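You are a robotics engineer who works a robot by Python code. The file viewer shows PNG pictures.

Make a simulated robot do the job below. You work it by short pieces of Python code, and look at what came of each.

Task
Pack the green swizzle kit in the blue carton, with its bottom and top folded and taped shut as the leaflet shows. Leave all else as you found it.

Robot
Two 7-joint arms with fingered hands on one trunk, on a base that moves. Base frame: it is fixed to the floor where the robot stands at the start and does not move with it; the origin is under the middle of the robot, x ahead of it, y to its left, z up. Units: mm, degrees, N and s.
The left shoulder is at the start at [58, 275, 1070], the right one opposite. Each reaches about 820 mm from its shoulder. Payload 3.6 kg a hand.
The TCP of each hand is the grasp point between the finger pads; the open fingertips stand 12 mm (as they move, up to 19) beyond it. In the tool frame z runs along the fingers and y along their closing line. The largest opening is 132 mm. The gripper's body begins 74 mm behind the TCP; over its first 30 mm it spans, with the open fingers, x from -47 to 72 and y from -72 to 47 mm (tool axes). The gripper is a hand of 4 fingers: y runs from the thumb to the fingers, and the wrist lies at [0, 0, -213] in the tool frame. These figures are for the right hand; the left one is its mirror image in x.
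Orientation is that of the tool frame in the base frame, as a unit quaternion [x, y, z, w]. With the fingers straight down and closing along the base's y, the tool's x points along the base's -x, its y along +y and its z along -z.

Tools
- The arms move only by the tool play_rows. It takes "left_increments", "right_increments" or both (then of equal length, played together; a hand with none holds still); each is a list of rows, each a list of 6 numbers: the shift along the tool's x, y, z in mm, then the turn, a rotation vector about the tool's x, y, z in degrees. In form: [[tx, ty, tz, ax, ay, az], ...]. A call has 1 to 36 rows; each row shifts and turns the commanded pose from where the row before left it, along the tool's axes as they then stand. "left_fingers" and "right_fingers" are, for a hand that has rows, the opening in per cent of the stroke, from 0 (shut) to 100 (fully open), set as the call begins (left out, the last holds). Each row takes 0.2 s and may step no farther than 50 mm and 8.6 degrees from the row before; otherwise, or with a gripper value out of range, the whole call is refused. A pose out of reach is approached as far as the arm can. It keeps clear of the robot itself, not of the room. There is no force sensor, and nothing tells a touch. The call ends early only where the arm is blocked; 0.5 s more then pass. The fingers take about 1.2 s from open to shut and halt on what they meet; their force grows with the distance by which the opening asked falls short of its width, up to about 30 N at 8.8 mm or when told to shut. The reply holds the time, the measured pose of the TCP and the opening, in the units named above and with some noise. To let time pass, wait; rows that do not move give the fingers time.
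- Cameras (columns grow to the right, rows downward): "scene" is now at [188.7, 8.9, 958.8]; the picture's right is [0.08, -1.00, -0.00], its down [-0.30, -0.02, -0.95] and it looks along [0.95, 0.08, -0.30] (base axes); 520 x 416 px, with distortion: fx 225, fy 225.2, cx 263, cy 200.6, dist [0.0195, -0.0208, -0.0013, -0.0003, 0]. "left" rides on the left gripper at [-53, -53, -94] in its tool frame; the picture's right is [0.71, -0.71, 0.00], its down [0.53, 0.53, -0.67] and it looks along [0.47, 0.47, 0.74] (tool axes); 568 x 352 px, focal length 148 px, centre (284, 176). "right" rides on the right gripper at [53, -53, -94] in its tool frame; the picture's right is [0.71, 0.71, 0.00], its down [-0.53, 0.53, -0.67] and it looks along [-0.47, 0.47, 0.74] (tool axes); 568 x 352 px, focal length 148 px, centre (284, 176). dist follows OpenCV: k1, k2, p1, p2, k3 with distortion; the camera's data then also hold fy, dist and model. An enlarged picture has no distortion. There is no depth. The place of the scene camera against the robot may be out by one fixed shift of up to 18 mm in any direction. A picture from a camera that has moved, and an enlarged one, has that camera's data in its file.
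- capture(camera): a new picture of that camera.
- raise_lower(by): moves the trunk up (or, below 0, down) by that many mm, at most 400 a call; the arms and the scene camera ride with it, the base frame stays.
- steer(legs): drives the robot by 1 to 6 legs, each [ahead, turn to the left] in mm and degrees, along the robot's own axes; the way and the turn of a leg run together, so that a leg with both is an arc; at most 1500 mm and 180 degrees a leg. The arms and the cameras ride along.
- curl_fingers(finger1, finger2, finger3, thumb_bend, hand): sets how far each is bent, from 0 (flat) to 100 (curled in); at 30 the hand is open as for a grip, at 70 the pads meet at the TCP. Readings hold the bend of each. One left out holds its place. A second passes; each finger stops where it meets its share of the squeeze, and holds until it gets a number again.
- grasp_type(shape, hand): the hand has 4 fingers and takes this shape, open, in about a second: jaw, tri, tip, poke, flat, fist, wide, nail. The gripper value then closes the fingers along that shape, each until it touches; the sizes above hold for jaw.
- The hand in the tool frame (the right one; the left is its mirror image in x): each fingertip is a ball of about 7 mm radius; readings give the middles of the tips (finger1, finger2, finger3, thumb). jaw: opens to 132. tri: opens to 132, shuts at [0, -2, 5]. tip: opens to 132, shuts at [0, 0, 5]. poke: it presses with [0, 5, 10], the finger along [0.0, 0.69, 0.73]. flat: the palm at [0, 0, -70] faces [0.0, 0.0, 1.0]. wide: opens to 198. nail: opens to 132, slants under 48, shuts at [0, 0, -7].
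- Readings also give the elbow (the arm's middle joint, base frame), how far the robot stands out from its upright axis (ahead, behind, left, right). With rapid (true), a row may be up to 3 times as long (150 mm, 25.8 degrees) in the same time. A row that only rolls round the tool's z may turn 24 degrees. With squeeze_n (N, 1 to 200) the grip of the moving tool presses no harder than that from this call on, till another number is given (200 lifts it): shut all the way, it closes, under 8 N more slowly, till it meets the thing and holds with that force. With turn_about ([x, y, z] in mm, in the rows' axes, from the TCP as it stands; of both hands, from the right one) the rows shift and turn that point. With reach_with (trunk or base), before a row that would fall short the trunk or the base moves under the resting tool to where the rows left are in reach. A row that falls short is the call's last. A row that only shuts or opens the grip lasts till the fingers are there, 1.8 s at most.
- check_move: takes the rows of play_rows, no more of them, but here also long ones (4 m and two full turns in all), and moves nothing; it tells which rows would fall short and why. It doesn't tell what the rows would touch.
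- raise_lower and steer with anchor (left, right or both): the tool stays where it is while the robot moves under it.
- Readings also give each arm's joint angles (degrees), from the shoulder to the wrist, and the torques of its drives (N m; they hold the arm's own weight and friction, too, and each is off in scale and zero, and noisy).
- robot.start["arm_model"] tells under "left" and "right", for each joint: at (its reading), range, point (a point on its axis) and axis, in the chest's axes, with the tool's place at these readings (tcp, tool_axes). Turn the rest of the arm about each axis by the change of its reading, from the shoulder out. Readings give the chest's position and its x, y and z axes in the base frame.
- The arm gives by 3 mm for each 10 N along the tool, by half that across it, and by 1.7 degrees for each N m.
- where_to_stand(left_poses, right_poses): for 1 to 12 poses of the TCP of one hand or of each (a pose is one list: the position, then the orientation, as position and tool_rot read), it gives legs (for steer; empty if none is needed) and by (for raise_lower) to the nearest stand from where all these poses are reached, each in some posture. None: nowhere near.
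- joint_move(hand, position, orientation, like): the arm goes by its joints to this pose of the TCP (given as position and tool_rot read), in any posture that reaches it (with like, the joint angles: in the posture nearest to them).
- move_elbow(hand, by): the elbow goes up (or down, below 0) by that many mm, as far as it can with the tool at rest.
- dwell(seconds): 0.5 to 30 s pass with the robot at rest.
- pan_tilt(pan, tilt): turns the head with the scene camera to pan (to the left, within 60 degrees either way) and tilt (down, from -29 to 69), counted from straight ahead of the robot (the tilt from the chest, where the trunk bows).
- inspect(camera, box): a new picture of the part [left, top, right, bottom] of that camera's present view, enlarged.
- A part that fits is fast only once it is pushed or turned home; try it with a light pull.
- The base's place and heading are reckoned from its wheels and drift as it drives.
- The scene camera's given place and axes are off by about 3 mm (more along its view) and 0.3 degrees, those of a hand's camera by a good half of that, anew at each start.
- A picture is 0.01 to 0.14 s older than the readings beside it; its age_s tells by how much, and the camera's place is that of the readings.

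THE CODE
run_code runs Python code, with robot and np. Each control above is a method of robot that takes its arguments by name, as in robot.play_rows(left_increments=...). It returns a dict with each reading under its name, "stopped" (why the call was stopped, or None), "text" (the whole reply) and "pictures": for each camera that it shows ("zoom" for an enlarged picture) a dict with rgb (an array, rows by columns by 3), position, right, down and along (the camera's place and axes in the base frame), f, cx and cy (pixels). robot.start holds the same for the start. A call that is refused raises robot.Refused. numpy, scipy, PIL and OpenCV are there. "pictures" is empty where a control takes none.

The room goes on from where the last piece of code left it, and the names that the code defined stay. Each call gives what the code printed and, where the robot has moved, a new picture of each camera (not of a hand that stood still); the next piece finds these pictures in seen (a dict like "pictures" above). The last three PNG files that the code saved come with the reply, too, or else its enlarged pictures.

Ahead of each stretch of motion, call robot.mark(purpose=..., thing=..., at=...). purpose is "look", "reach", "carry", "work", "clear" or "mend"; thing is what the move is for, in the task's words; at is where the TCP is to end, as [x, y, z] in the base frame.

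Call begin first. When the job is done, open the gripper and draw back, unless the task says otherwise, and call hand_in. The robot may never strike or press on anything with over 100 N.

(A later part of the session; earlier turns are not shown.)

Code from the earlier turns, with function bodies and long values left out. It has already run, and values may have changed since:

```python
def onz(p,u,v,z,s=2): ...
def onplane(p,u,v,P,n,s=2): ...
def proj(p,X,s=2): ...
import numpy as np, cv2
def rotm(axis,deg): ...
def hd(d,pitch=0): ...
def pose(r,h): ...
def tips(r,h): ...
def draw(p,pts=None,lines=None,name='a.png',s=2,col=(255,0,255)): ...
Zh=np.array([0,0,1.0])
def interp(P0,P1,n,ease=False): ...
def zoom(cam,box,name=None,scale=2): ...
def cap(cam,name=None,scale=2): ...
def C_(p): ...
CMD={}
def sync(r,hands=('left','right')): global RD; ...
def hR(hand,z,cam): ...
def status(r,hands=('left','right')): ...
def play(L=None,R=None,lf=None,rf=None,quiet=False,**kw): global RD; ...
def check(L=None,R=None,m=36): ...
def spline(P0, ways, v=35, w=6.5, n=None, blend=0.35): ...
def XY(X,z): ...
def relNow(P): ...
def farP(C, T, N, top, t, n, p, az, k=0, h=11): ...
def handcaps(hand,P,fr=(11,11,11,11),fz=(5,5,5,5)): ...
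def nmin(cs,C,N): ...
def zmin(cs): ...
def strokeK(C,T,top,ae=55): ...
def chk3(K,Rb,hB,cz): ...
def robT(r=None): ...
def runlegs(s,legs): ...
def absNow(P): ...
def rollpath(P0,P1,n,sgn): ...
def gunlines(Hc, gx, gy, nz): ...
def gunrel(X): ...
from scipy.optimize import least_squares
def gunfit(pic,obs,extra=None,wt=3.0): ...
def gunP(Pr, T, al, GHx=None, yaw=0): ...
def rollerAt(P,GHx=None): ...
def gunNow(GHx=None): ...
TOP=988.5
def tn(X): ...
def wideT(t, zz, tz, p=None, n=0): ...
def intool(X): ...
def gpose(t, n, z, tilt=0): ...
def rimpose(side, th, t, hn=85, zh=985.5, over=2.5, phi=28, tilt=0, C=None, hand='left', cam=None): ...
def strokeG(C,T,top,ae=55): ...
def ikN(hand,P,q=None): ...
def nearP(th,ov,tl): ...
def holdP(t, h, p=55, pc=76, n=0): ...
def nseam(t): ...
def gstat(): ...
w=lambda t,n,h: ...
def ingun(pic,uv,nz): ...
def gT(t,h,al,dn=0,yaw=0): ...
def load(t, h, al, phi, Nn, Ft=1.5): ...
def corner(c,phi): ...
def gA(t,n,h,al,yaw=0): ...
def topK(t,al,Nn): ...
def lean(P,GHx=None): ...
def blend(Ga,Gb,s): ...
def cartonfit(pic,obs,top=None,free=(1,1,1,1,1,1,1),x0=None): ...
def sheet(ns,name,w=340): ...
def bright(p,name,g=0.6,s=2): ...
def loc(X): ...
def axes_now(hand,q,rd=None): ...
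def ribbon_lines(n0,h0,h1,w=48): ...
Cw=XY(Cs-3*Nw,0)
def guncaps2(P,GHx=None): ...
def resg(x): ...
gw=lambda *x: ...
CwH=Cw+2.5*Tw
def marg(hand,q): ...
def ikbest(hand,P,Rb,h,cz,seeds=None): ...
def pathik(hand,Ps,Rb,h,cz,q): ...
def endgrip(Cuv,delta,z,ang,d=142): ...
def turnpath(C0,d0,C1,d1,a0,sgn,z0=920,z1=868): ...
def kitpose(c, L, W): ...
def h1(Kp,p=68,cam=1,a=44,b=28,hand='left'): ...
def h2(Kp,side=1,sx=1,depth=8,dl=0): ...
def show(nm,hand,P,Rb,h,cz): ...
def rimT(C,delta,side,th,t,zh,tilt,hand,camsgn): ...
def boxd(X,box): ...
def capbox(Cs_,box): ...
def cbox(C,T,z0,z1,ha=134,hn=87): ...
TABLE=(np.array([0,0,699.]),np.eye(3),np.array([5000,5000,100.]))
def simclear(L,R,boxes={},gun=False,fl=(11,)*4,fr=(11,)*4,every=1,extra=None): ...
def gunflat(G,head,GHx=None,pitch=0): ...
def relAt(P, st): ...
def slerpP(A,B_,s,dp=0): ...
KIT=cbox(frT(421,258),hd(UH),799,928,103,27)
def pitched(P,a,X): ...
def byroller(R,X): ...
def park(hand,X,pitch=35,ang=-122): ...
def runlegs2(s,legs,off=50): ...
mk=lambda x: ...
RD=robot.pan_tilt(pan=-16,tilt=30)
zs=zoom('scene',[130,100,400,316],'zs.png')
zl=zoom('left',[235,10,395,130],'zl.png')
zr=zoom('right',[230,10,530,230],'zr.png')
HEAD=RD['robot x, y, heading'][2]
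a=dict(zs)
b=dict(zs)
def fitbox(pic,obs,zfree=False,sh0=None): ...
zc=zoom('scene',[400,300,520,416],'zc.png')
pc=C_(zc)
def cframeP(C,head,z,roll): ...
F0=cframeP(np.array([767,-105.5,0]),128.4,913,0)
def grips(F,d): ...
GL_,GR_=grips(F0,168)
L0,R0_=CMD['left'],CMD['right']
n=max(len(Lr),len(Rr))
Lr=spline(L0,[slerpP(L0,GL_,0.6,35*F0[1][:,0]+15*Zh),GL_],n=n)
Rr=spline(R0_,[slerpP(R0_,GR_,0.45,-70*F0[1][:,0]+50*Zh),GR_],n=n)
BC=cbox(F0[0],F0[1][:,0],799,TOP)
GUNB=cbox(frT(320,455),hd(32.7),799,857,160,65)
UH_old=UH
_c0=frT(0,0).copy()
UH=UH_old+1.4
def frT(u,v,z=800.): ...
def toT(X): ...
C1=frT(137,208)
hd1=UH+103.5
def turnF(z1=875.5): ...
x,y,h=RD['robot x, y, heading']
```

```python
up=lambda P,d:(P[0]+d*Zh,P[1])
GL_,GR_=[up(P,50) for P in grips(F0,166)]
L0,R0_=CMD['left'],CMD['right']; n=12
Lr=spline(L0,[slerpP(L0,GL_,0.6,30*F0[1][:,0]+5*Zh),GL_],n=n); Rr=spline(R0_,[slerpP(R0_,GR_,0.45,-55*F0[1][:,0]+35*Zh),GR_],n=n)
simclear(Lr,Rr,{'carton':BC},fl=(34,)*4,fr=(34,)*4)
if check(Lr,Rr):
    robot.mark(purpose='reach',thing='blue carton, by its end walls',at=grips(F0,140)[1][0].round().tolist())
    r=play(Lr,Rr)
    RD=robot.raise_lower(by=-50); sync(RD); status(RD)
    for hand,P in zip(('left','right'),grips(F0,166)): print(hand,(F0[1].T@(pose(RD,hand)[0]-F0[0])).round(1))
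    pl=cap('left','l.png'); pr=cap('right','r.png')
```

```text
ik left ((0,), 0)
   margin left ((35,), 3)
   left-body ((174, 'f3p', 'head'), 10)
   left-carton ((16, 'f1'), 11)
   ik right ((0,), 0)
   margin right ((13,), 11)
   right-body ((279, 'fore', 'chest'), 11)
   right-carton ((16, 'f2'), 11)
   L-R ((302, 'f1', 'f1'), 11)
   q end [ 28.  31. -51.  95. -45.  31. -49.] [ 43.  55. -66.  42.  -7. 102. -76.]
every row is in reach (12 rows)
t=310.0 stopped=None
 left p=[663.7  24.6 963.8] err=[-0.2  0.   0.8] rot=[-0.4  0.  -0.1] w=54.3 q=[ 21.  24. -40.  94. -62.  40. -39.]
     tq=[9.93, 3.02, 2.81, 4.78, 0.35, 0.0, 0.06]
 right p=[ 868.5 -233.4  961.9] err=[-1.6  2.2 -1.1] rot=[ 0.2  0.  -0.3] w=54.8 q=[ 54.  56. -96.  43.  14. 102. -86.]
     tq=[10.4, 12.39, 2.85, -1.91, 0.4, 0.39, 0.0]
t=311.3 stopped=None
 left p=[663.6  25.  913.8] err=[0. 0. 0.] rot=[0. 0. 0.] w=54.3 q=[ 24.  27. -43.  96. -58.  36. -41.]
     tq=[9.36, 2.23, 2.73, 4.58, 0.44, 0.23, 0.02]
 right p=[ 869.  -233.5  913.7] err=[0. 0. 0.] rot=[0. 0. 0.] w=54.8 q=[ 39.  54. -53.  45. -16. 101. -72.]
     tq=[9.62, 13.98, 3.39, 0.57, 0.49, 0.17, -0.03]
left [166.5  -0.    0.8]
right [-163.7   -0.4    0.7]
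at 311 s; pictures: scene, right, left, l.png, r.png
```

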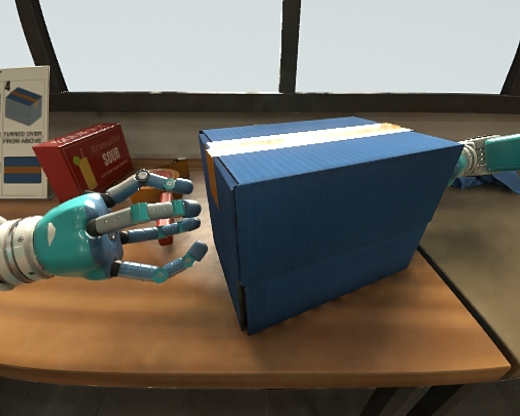

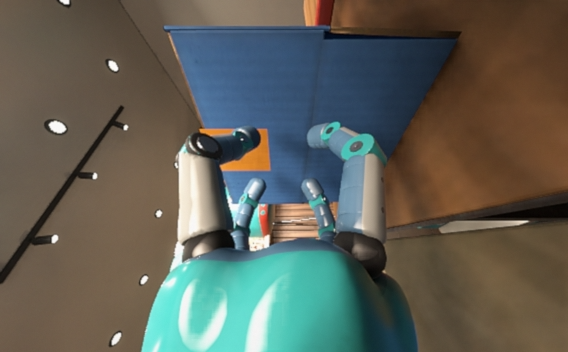

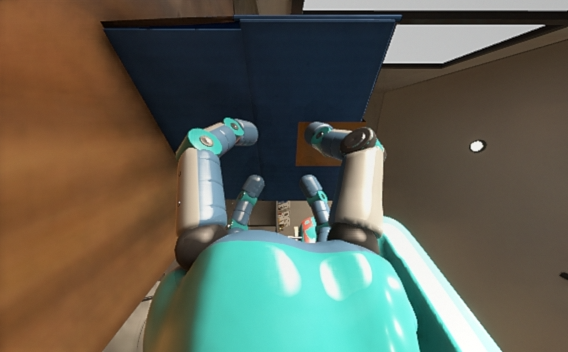

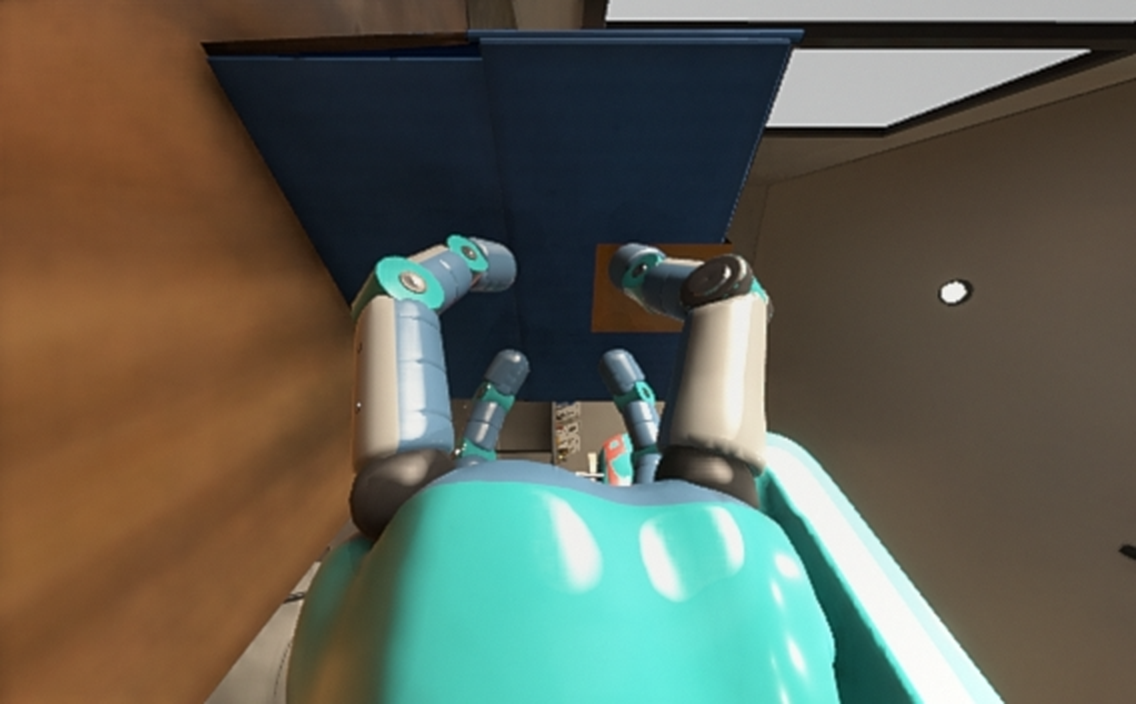

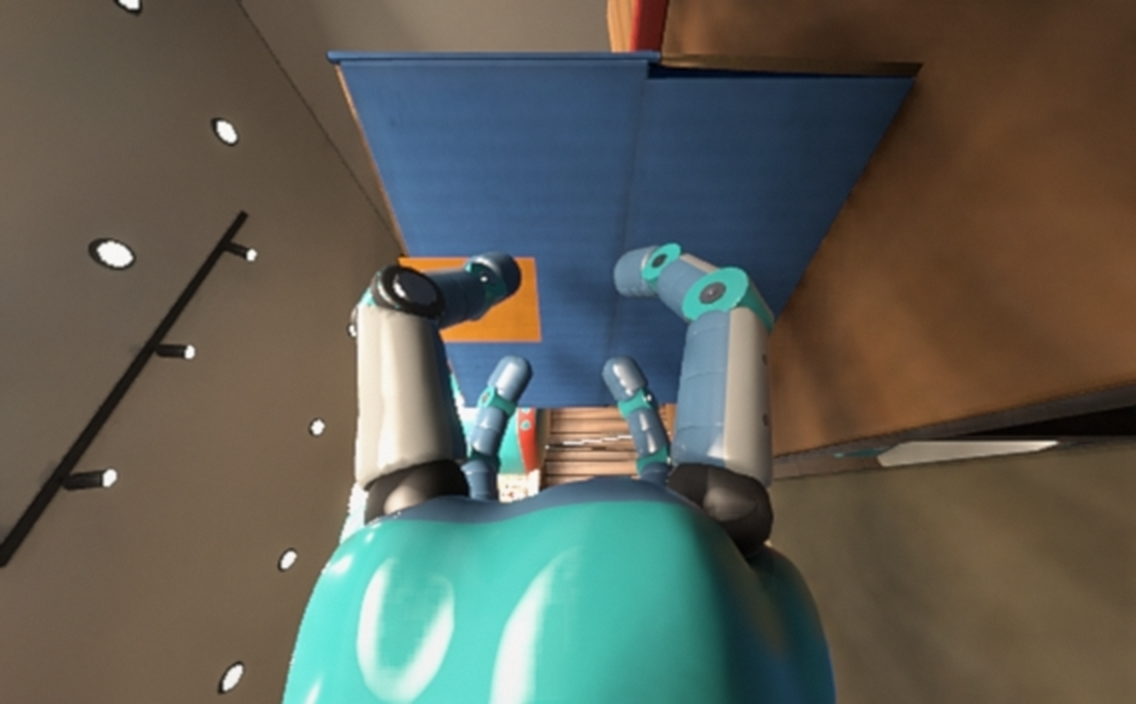

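```python
lf=lambda X:(F0[1].T@(X-XY(F0[0],0))).round(1)
for pic,pts,hin,tape in ((pl,[(208,58),(350,305)],[(483,60),(520,340),(795,42)],[(596,244),(591,331)]),(pr,[(913,79),(775,315)],[(650,80),(608,355),(340,62)],[(536,258),(541,341)])):
    pc=C_(pic); Xs=[onz(pc,*uv,799) for uv in pts]; print('foot',[lf(X) for X in Xs])
    print('  hinge/top',[lf(onplane(pc,*uv,Xs[0],hd(126.9))) for uv in hin],'tape end',[lf(onplane(pc,*uv,Xs[0],hd(126.9))) for uv in tape])
for hand in ('left','right'): print(hand,[lf(t) for t in tips(RD,hand)])
```

```text
foot [array([126.3, -79.5, 799. ]), array([129.2,  11.7, 799. ])]
  hinge/top [array([126.3, -79. , 885.5]), array([129.3,  36. , 884.6]), array([126.2, -82.9, 982.5])] tape end [array([127.8, -19.9, 925. ]), array([129.1,  29.6, 925.2])]
foot [array([-125.1,  -80.7,  799. ]), array([-120.3,   16. ,  799. ])]
  hinge/top [array([-125.1,  -80.3,  887. ]), array([-121.9,   44.4,  889.8]), array([-125.2,  -84.3,  989. ])] tape end [array([-123.5,  -17.7,  929.7]), array([-122.1,   33.4,  930.4])]
left [array([161.3, -23.6, 890.3]), array([161.9,  24.1, 889.6]), array([161.9,  24.1, 937.5]), array([161.1, -24.2, 938.6])]
right [array([-159.7,  -24.7,  889.2]), array([-157.7,   22.6,  889.8]), array([-157.4,   23.3,  938.5]), array([-159.7,  -24.2,  938.1])]
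at 311 s; pictures: none, as the robot has not moved
```

```python
F0=cframeP(np.array([767,-105.5,0])+2*hd(128.4)+2*hd(36.9)*(-1),128.4,914.5,0)
GL_,GR_=grips(F0,139)
robot.mark(purpose='reach',thing='blue carton, by its end walls',at=GR_[0].round().tolist())
r=play(interp(CMD['left'],GL_,5,True),interp(CMD['right'],GR_,5,True))
lf=lambda X:(F0[1].T@(X-XY(F0[0],0))).round(1)
for hand in ('left','right'): print(hand,[lf(t) for t in tips(RD,hand)],RD[hand+'_fingertips'])
```

```text
t=312.7 stopped=None
 left p=[674.4   9.8 913.1] err=[-3.4  6.  -1.4] rot=[ 0.1  0.3 -0. ] w=55.3 q=[ 26.  25. -45.  94. -60.  35. -40.]
     tq=[12.21, -3.24, 0.4, 5.36, 0.06, -0.27, -0.1]
 right p=[ 855.9 -221.   914.6] err=[ 5.4 -6.9  0.1] rot=[-0.   0.  -0.8] w=56.4 q=[ 37.  56. -52.  53. -16.  95. -71.]
     tq=[10.49, 2.54, 2.31, 4.72, 0.15, 0.3, 0.01]
left [array([140.8, -24.6, 889.5]), array([141.5,  23.1, 888.9]), array([141.1,  23. , 936.8]), array([140.2, -25.3, 937.8])] [[-33.4, -0.2, 4.5], [-0.2, 34.1, 5.1], [33.7, 0.2, 5.3], [0.3, -34.7, 4.9]]
right [array([-143.8,  -24.3,  889.8]), array([-141.6,   23.1,  890.7]), array([-142. ,   23.5,  937.2]), array([-144. ,  -23.8,  939. ])] [[34.6, 0.4, 5.0], [0.5, 33.3, 5.3], [-32.7, 0.8, 4.9], [-0.5, -34.0, 4.7]]
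at 313 s; pictures: scene, right, left
```

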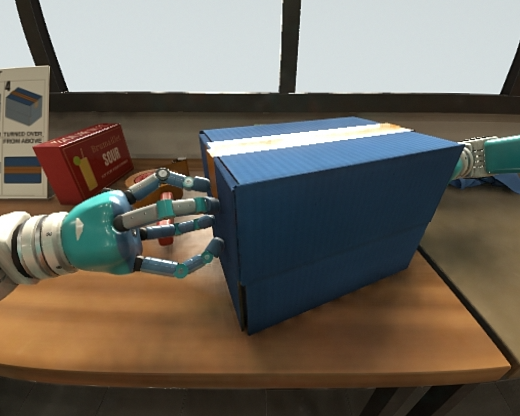

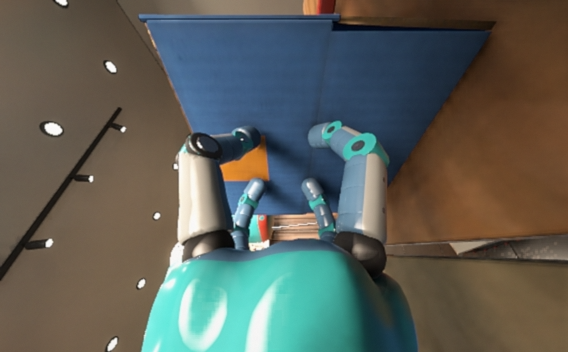

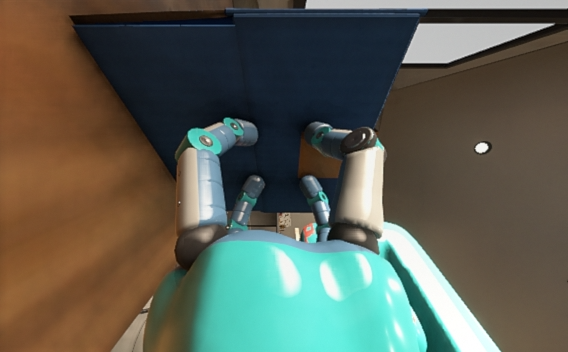

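```python
C0=F0[0].copy(); C1=frT(137,208); hd1=UH+104.0; z1=799+(TOP+1-914.5)
ss=lambda x:np.clip(x,0,1)**2*(3-2*np.clip(x,0,1))
n=34; Fs=[]
for i in range(1,n+1):
    s=i/n; k=np.interp(s,np.linspace(0.1,0.9,41),np.r_[0,np.cumsum(np.minimum(1,np.minimum(np.arange(.5,40),np.arange(39.5,0,-1))/5))]/np.sum(np.minimum(1,np.minimum(np.arange(.5,40),np.arange(39.5,0,-1))/5)))
    z=914.5+(978-914.5)*ss(s/0.28)-(978-z1-14)*ss((s-0.62)/0.38); m=ss((s-0.08)/0.75)
    Fs.append(cframeP(C0*(1-m)+C1*m,128.4*(1-m)+hd1*m,z,180*k))
low=[min((F[0]+F[1]@np.array([0,a,b]))[2] for a in(-87,87) for b in(-116,76))-799 for F in Fs]; print(np.round(low))
G=[grips(F,139+1.5*ss(i/6)) for i,F in enumerate(Fs)]; Lr=[g[0] for g in G]; Rr=[g[1] for g in G]
simclear(Lr,Rr,{'table':TABLE,'gun':GUNB,'kit':KIT},fl=(34,)*4,fr=(34,)*4,every=2)
if check(Lr,Rr) and min(low[3:])>10:
    robot.mark(purpose='carry',thing='blue carton, turned over onto its taped bottom',at=grips(cframeP(C1,hd1,z1,180),140)[1][0].round().tolist())
    r=play(Lr,Rr); ps=cap('scene','s.png')
```

```text
[ 1.  7. 14. 23. 29. 33. 34. 35. 35. 34. 35. 39. 45. 54. 65. 77. 92. 83. 75. 69. 66. 62. 58. 54. 50. 47. 44. 42. 39. 33. 25. 19. 15. 13.]
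   ik left ((0,), 0)
   margin left ((40,), 16)
   left-body ((145, 'cam', 'head'), 28)
   left-table ((33, 'wrist'), 32)
   left-gun ((34, 'cam'), 12)
   left-kit ((174, 'f1'), 0)
   ik right ((0,), 0)
   margin right ((21,), 0)
   right-body ((282, 'fore', 'chest'), 0)
   right-table ((33, 'wrist'), 32)
   right-gun ((248, 'f3'), 32)
   right-kit ((173, 'f1'), 0)
   L-R ((248, 'f1', 'f1'), 0)
   q end [ 48.  41. -81.  91.  13.  33.  85.] [ 37.  64. -71.  72.  -1.  79.  96.]
every row is in reach (34 rows)
t=319.9 stopped=None
 left p=[649.1  40.5 885.5] err=[-0.8  5.4 -2.5] rot=[ 0.1 -0.   0.1] w=54.1 q=[ 46.  41. -78.  91.   8.  33.  89.]
     tq=[13.23, -0.95, 3.84, 5.27, 0.13, 0.74, 0.04]
 right p=[ 802.1 -209.7  886.8] err=[ 4.7 -5.6 -1.2] rot=[ 0.1 -0.2 -0.1] w=55.8 q=[ 48.  66. -90.  72.  11.  80.  87.]
     tq=[10.14, 3.58, 4.77, 2.81, 0.46, 0.33, 0.02]
at 320 s; pictures: scene, right, left, s.png
```

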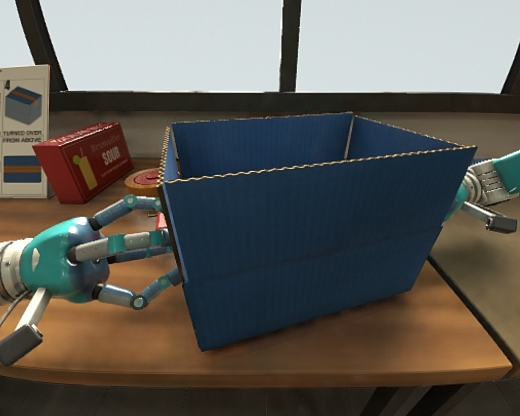

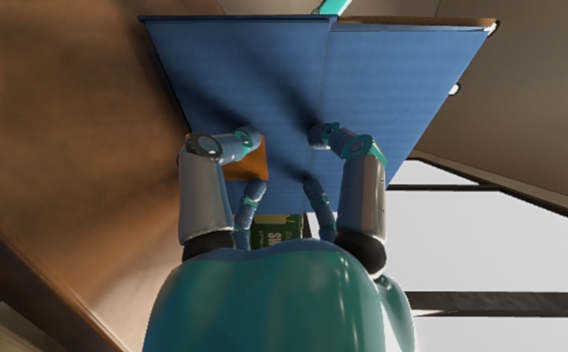

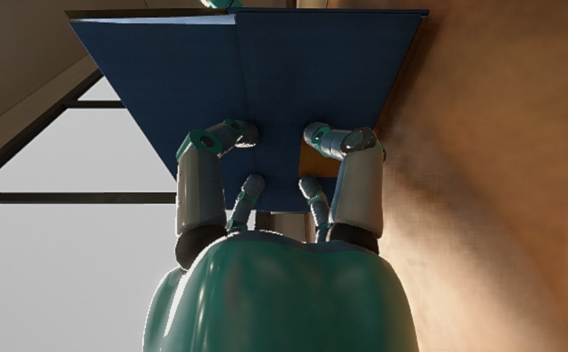

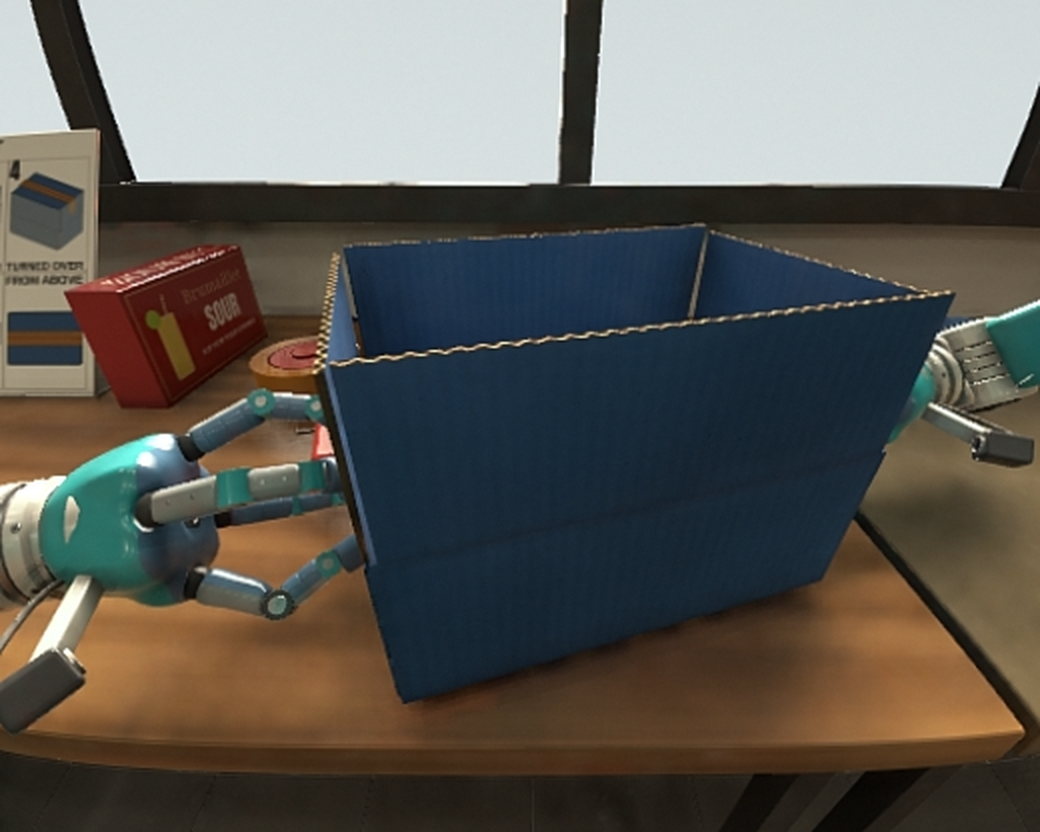

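```python
F1=cframeP(C1,hd1,z1+0.5,180)
Ga=grips(F1,141.5); Gb=grips(F1,150); Gc=grips(cframeP(C1,hd1,z1+10,180),175)
Lr=interp(CMD['left'],Ga[0],4,True); Rr=interp(CMD['right'],Ga[1],4,True)
robot.mark(purpose='carry',thing='blue carton, set down on its taped bottom',at=Ga[1][0].round().tolist())
r=play(Lr,Rr)
Lr=interp(Ga[0],Gb[0],2,False)+interp(Gb[0],Gc[0],2,False); Rr=interp(Ga[1],Gb[1],2,False)+interp(Gb[1],Gc[1],2,False)
robot.mark(purpose='clear',thing='blue carton',at=Gc[1][0].round().tolist())
r=play(Lr,Rr); ps=cap('scene','s.png'); pl=cap('left','l.png'); pr=cap('right','r.png')
```

```text
t=321.2 stopped=None
 left p=[647.2  39.4 874.6] err=[-2.2  3.5  0.1] rot=[ 0.  -0.2  0. ] w=54.6 q=[ 45.  40. -78.  89.   7.  34.  88.]
     tq=[11.36, -0.15, 2.83, 3.93, -0.14, 0.02, 0.08]
 right p=[ 801.6 -209.6  874.2] err=[ 3.7 -4.6 -0.3] rot=[ 0.2 -0.1 -0. ] w=55.0 q=[ 47.  63. -90.  68.  11.  82.  87.]
     tq=[8.89, 4.94, 3.58, 2.81, 0.07, 0.0, -0.01]
t=322.6 stopped=None
 left p=[632.8  64.5 884.3] err=[1.  0.1 0.3] rot=[ 0.1  0.1 -0.1] w=54.6 q=[ 45.  45. -78.  92.   7.  36.  89.]
     tq=[12.07, 5.44, 4.26, 2.42, 0.25, 0.66, 0.07]
 right p=[ 816.5 -235.   884. ] err=[ 1.  -1.5  0. ] rot=[ 0.1 -0.2  0.1] w=55.0 q=[ 47.  65. -90.  66.  11.  86.  88.]
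     tq=[9.45, 12.24, 3.44, -0.52, 0.33, 0.41, 0.03]
at 323 s; pictures: scene, right, left, s.png, l.png, r.png
```

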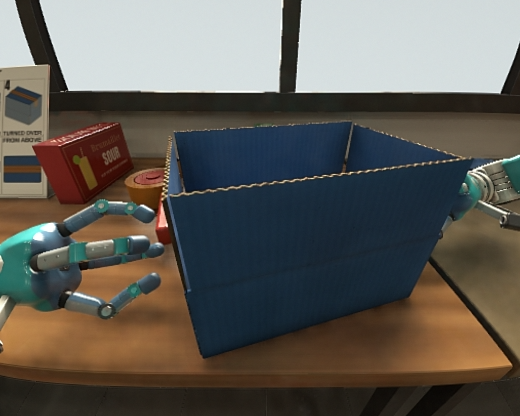

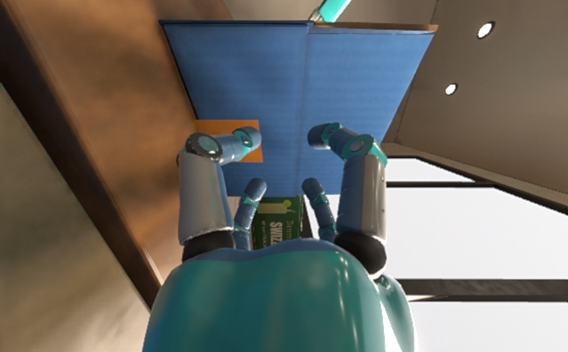

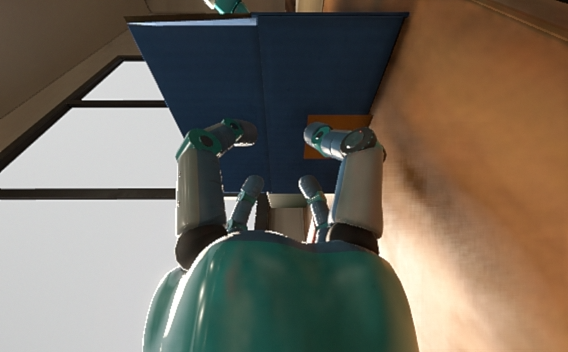

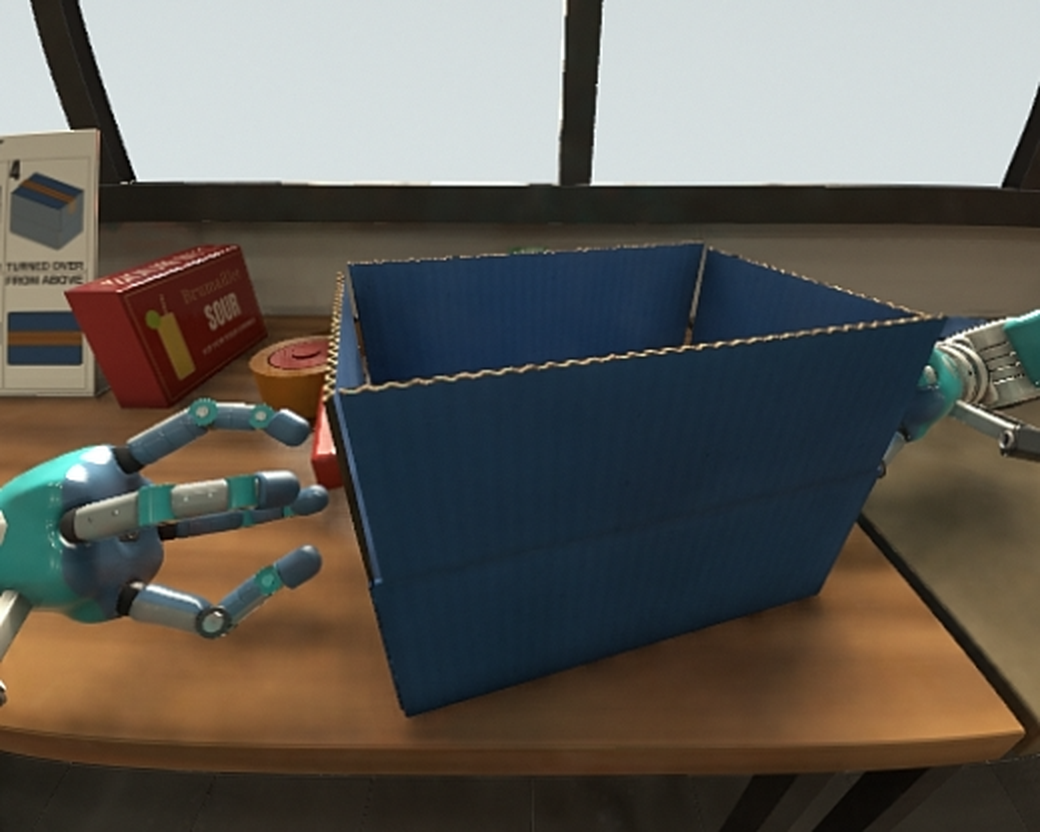

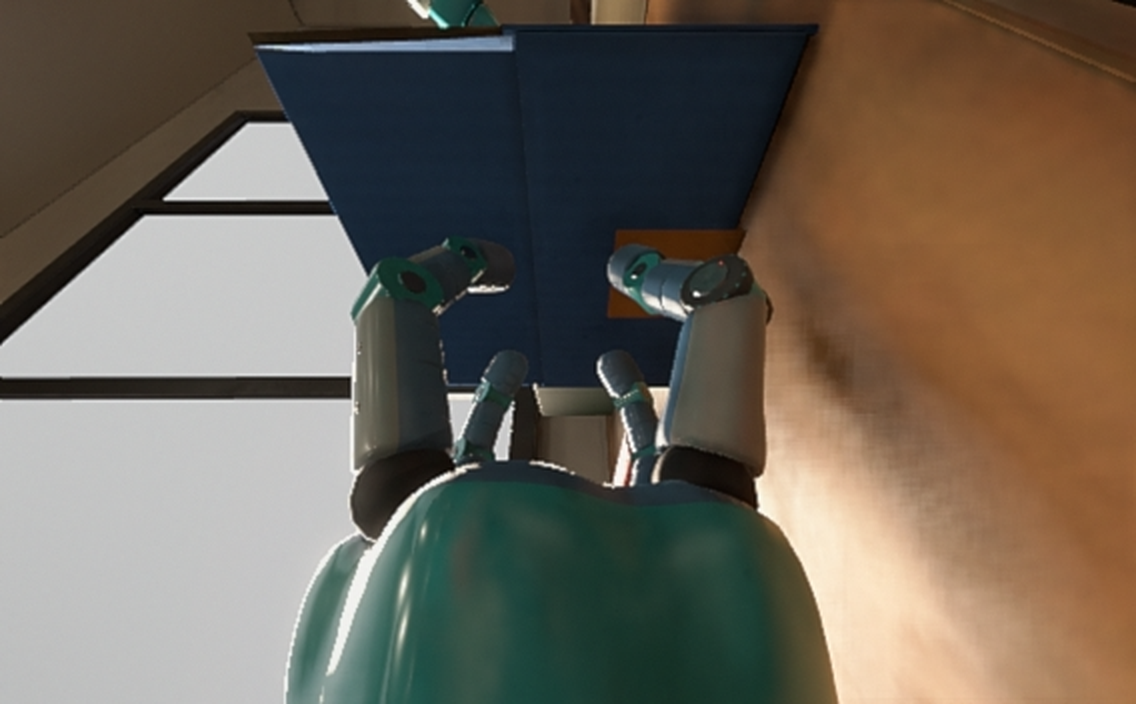

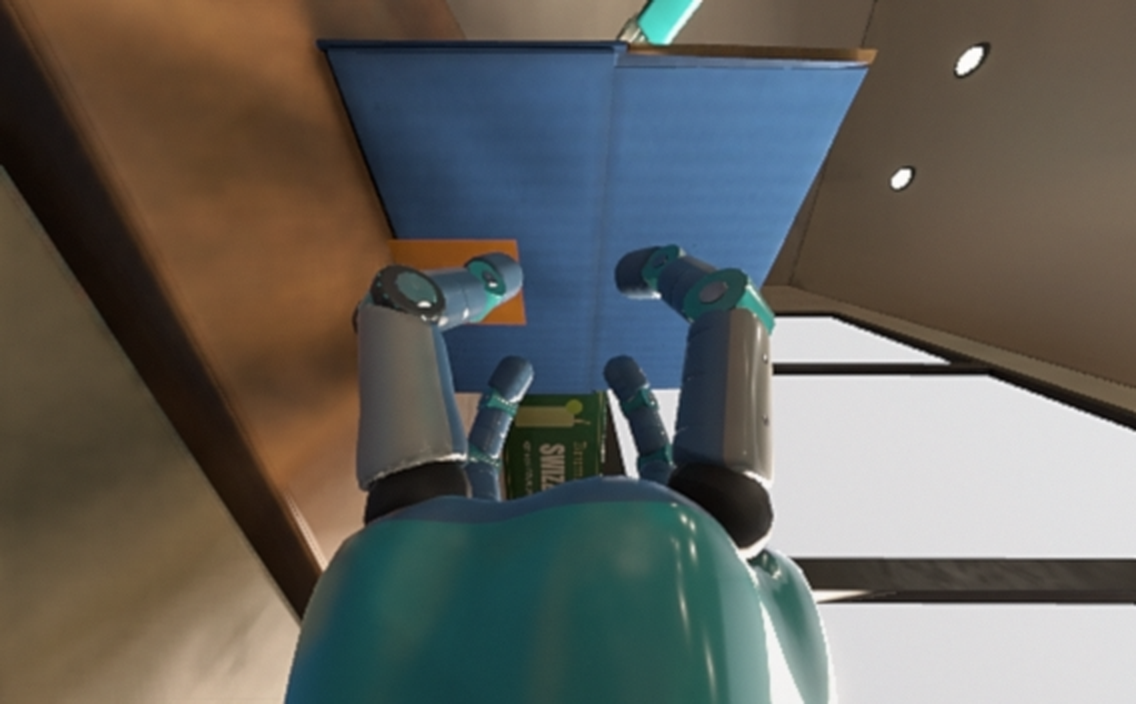

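```python
robot.mark(purpose='reach',thing='green swizzle kit',at=frT(362,258,900).round().tolist())
RD=robot.raise_lower(by=65); sync(RD); status(RD); print(RD['chest position'])
zs=zoom('scene',[150,130,480,394],'zs.png'); zk=zoom('scene',[225,130,305,194],'zk.png')
```

```text
t=323.9 stopped=None
 left p=[632.3  63.9 947.3] err=[0. 0. 0.] rot=[0. 0. 0.] w=54.6 q=[ 44.  44. -79.  91.   8.  37.  88.]
     tq=[11.79, 5.85, 3.72, 3.12, 0.37, 0.54, 0.1]
 right p=[ 814.8 -233.3  947.3] err=[0. 0. 0.] rot=[0. 0. 0.] w=55.0 q=[ 37.  63. -71.  64.  -1.  86.  96.]
     tq=[8.93, 14.33, 3.74, 0.36, 0.43, 0.28, 0.06]
[312.8, -164.8, 1244.3]
at 324 s; pictures: scene, right, left, zs.png, zk.png
```

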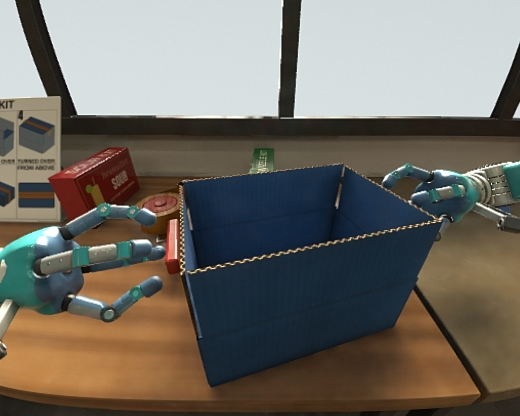

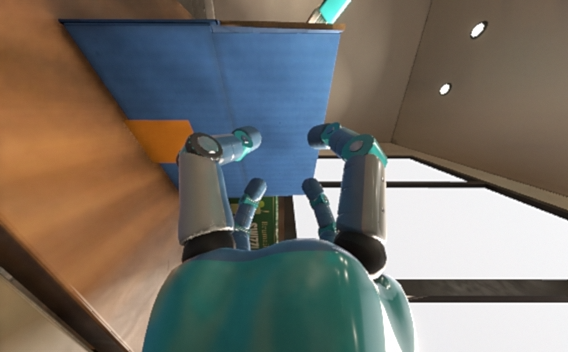

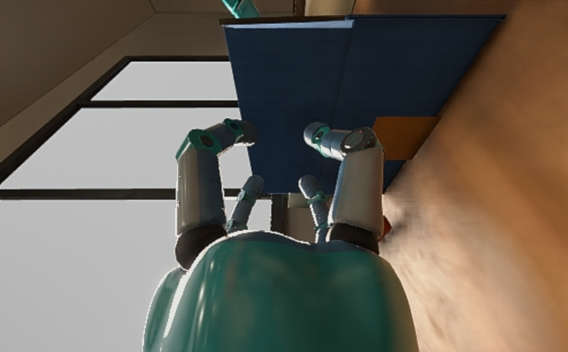

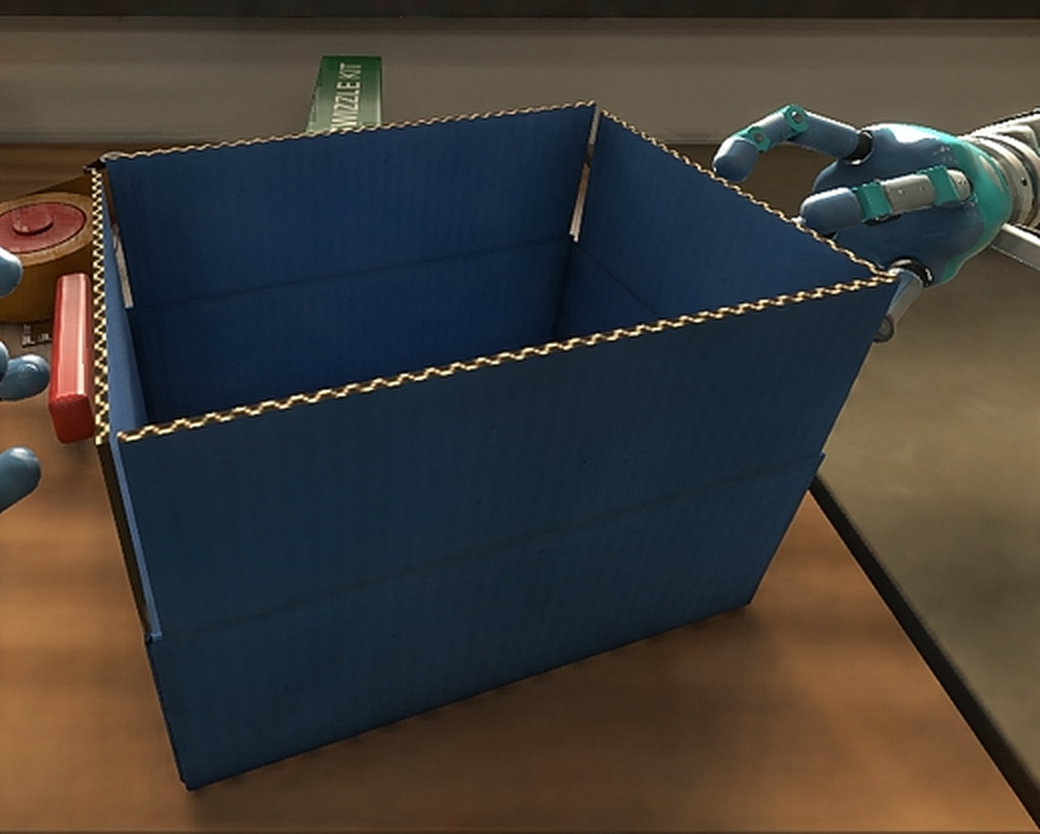

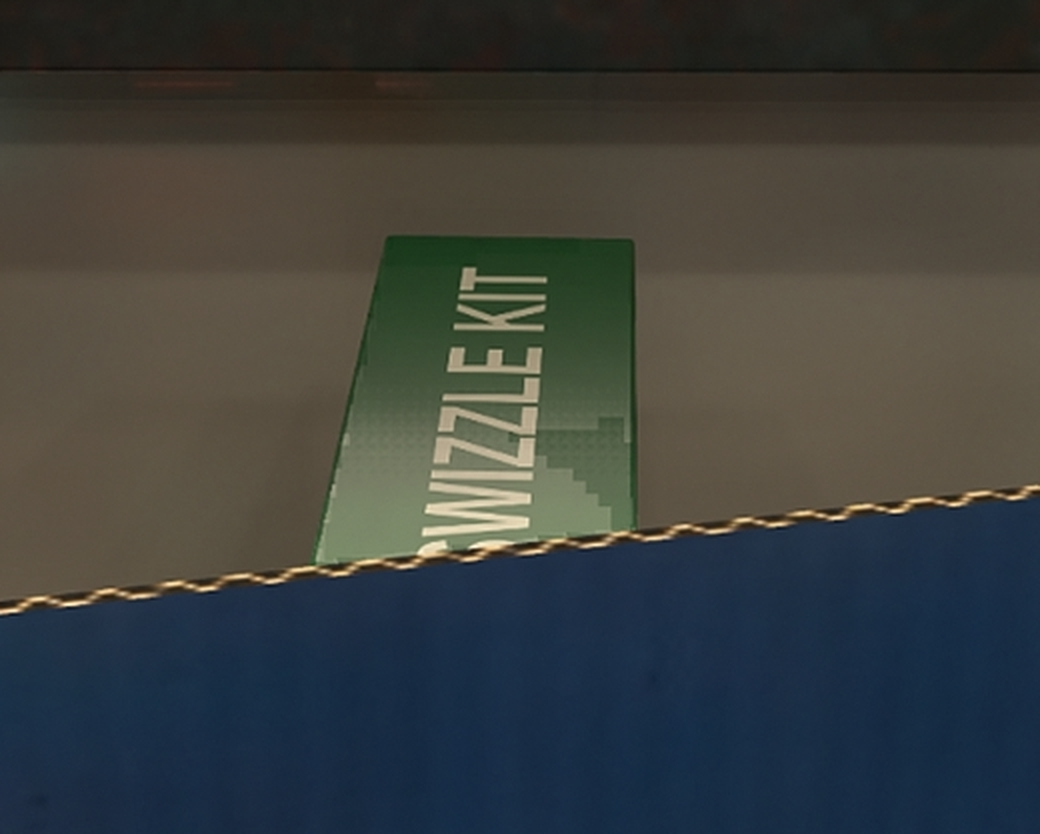

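```python
pc=C_(zk); print([toT(onz(pc,*uv,928)).round(1) for uv in [(386,237),(634,240),(314,565),(637,528)]])
xs=fitbox(zs,[((130,-86.5,799),(190,791)),((-130,-86.5,799),(750,603)),((130,-86.5,902),(150,642)),((-132,-86.5,902),(823,455)),((128,84,902),(131,307)),((-128,84,902),(574,238))],True)
Cw=np.array([xs[0],xs[1],0]); Tw=hd(xs[2]); NC=hd(xs[2]-90); TOP=905.
pc=C_(zs)
for nm,uv in [('near L',(120,437)),('near R',(893,277)),('far L',(104,158)),('far R',(595,103)),('left near',(102,442)),('left far',(95,168)),('right far',(603,113)),('right near',(885,273))]: print(nm,tn(onz(pc,*uv,988+xs[4])).round(1))
print('placed at',C1[:2],hd1)
```

```text
[array([534.5, 255.1, 928. ]), array([530.4, 201.1, 928. ]), array([355.2, 269.5, 928. ]), array([368.9, 214.6, 928. ])]
centre [725.7 -80.2] table [140.3 211.5] T head 121.3 (table 103.6) shear 1.4 dz 0.4 res [-2. -0. -3.  1.  0. -1.  3. -3.  1.  4. -0.  0.]
near L [123.4 -85.1  83.4]
near R [-125.6  -85.1   83.4]
far L [129.4  83.8  83.4]
far R [-122.5   83.8   83.4]
left near [127.7 -85.5  83.4]
left far [133.   74.3  83.4]
right far [-118.2   70.1   83.4]
right near [-125.2  -82.5   83.4]
placed at [723.6 -84.5] 121.66
at 324 s; pictures: none, as the robot has not moved
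```

```python
K0=kitpose(frT(429.5,236.5,863.5),hd(UH-4.7),Zh)
Pg=h1(K0,68,1,44,28,'right'); Ppre=(Pg[0]-75*Pg[1][:,2],Pg[1])
def kitH(tilt=55,c=(255,265,1085),head=10):
    L=hd(UH+head); W=np.cos(np.radians(tilt))*Zh-np.sin(np.radians(tilt))*hd(UH+head+90); return kitpose(frT(*c),L,W)
Kh=kitH(); Pt=h2(Kh,-1,1); Pw=(Pt[0]-130*Pt[1][:,2]+110*hd(UH+130)-60*Zh,Pt[1]); print(toT(Pw[0]),toT(Pt[0]))
L0,R0_=CMD['left'],CMD['right']
Rw_=[slerpP(R0_,Ppre,0.35,60*Zh+25*NC-45*Tw),slerpP(R0_,Ppre,0.75,45*Zh+25*NC-10*Tw),Ppre]
Lw_=[slerpP(L0,Pw,0.4,25*Zh+20*Tw),Pw]
n=max(len(spline(L0,Lw_,v=32,w=7.5)),len(spline(R0_,Rw_,v=32,w=7.5)))
Lr=spline(L0,Lw_,n=n); Rr=spline(R0_,Rw_,n=n)
BC=cbox(Cw,Tw,799,988); KIT=(K0[0],K0[1],np.array([103,64.5,27]))
print(n); simclear(Lr,Rr,{'carton':BC,'kit':KIT},fl=(34,)*4,fr=(66,)*4); ok=check(Lr,Rr)
simclear(None,[Pg],{'carton':BC},fr=(66,)*4)
```

```text
[ 169.   436.  1150.7] [ 252.7  278.3 1104.3]
17
   ik left ((0,), 0)
   margin left ((43,), 5)
   left-body ((179, 'cam', 'head'), 0)
   left-carton ((27, 'f1'), 0)
   left-kit ((225, 'f3'), 0)
   ik right ((0,), 0)
   margin right ((31,), 0)
   right-body ((243, 'fore', 'chest'), 16)
   right-carton ((10, 'f1'), 10)
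   right-kit ((31, 'f1'), 16)
   L-R ((110, 'f2', 'wrist'), 16)
   q end [ 108.   53. -101.   93.  -37.   50.  127.] [  85.   34.  -90.   74. -108.   68.  126.]
every row is in reach (17 rows)
   ik left ((0,), 0)
   margin left ((54,), 0)
   ik right ((0,), 0)
   margin right ((49,), 0)
   right-body ((224, 'fore', 'chest'), 0)
   right-carton ((54, 'cam'), 0)
   L-R ((197, 'f2', 'wrist'), 0)
   q end [ 44.  44. -79.  90.   7.  37.  89.] [  81.   26.  -96.   57. -105.   58.  120.]
at 324 s; pictures: scene
```

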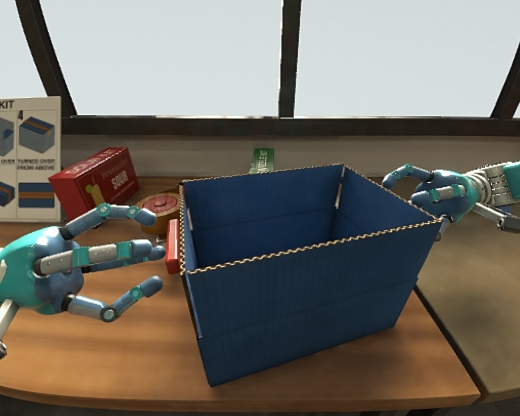

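```python
Rw_=[slerpP(R0_,Ppre,0.35,65*Zh+40*NC-50*Tw),slerpP(R0_,Ppre,0.75,50*Zh+40*NC-15*Tw),Ppre]
n=18; Lr=spline(L0,Lw_,n=n); Rr=spline(R0_,Rw_,n=n)
simclear(Lr,Rr,{'carton':BC,'kit':KIT},fl=(34,)*4,fr=(66,)*4)
if check(Lr,Rr):
    robot.mark(purpose='reach',thing='green swizzle kit',at=Pg[0].round().tolist())
    r=play(Lr,Rr,rf=88)
    pr=cap('right','r.png'); pl=cap('left','l.png')
```

```text
ik left ((0,), 0)
   margin left ((43,), 6)
   left-body ((179, 'cam', 'head'), 0)
   left-carton ((26, 'f1'), 0)
   left-kit ((225, 'f3'), 0)
   ik right ((0,), 0)
   margin right ((31,), 0)
   right-body ((243, 'fore', 'chest'), 17)
   right-carton ((19, 'f1'), 10)
   right-kit ((31, 'f1'), 17)
   L-R ((110, 'f2', 'wrist'), 17)
   q end [ 108.   53. -101.   93.  -37.   50.  127.] [  85.   34.  -90.   74. -108.   68.  126.]
every row is in reach (18 rows)
t=328.7 stopped=None
 left p=[ 683.4  142.5 1152. ] err=[-1.6  0.1  1.3] rot=[-0.   0.2  0.2] w=54.6 q=[ 115.   52. -111.   93.  -27.   46.  120.]
     tq=[13.56, 3.62, 4.56, -2.8, 0.25, -0.08, 0.09]
 right p=[907.9  10.1 975. ] err=[ 0.9 -1.3  0.8] rot=[-0.   0.  -0.1] w=116.0 q=[  95.   33. -106.   74.  -96.   58.  129.]
     tq=[14.13, 7.34, 4.0, -1.73, -0.18, 0.03, 0.0]
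at 329 s; pictures: scene, right, left, r.png, l.png
```

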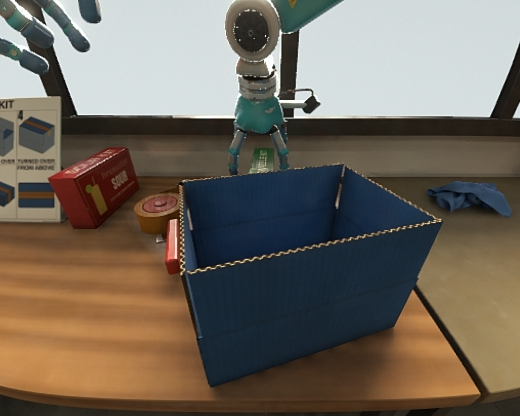

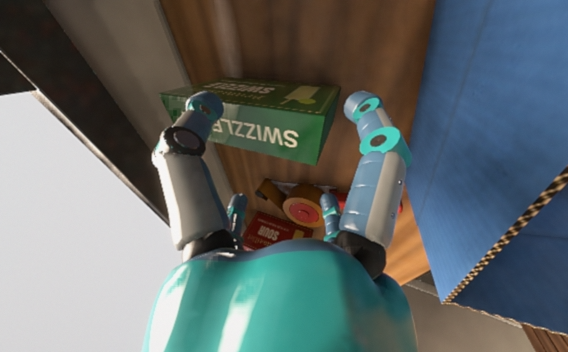

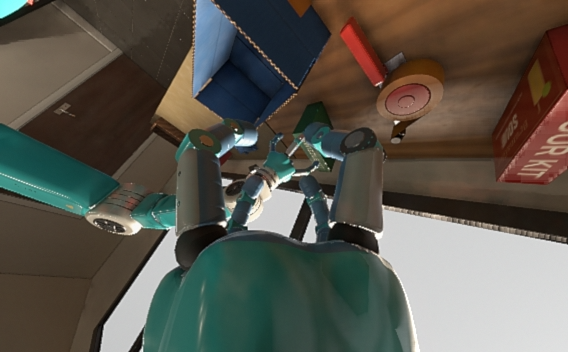

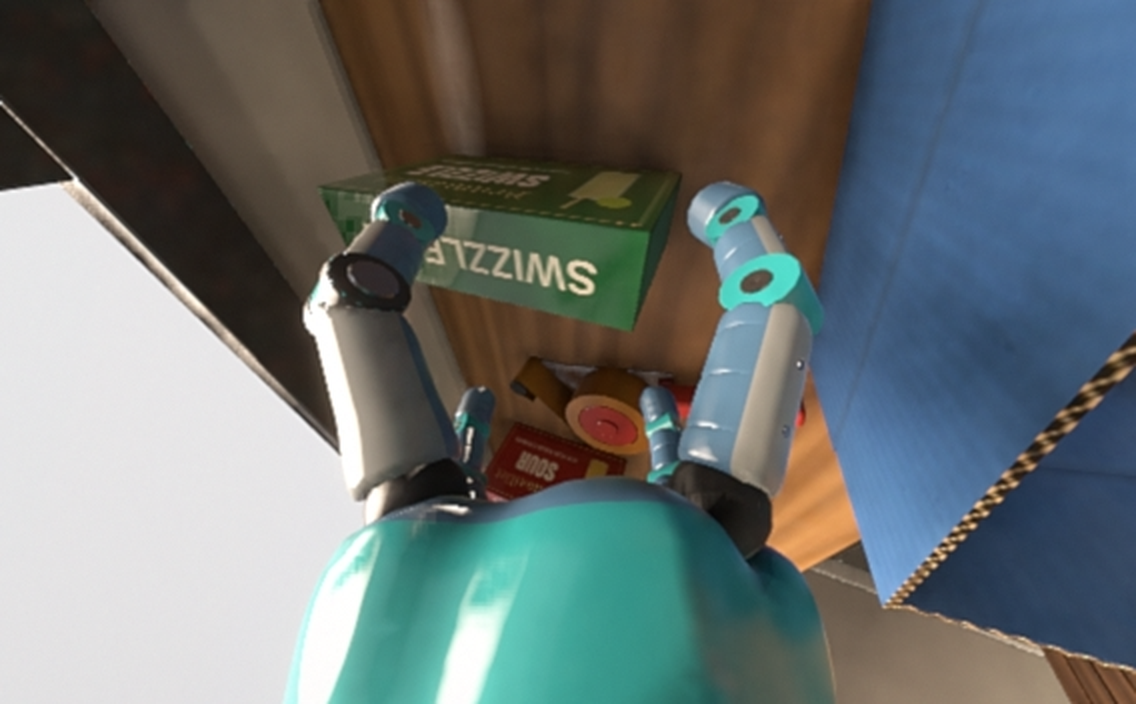

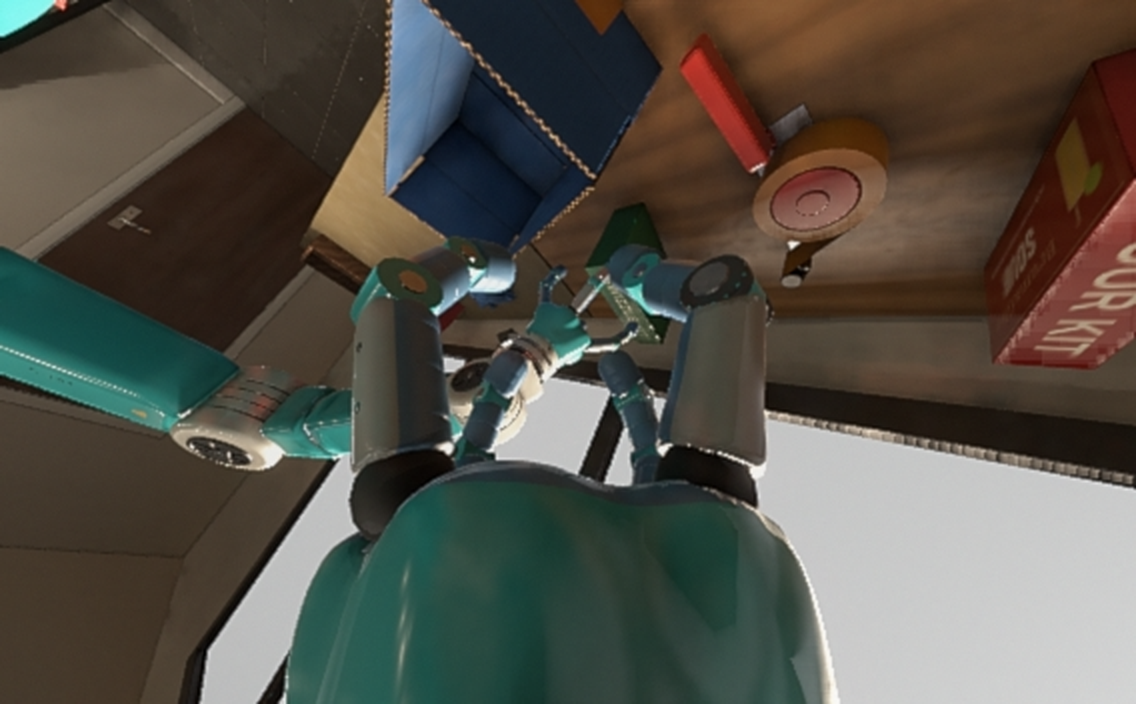

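```python
zr=zoom('right',[150,60,360,190],'zr.png'); zl=zoom('left',[265,90,375,180],'zl.png'); zk=zoom('scene',[215,120,315,200],'zk.png')
```

```text
at 329 s; pictures: zr.png, zl.png, zk.png
```

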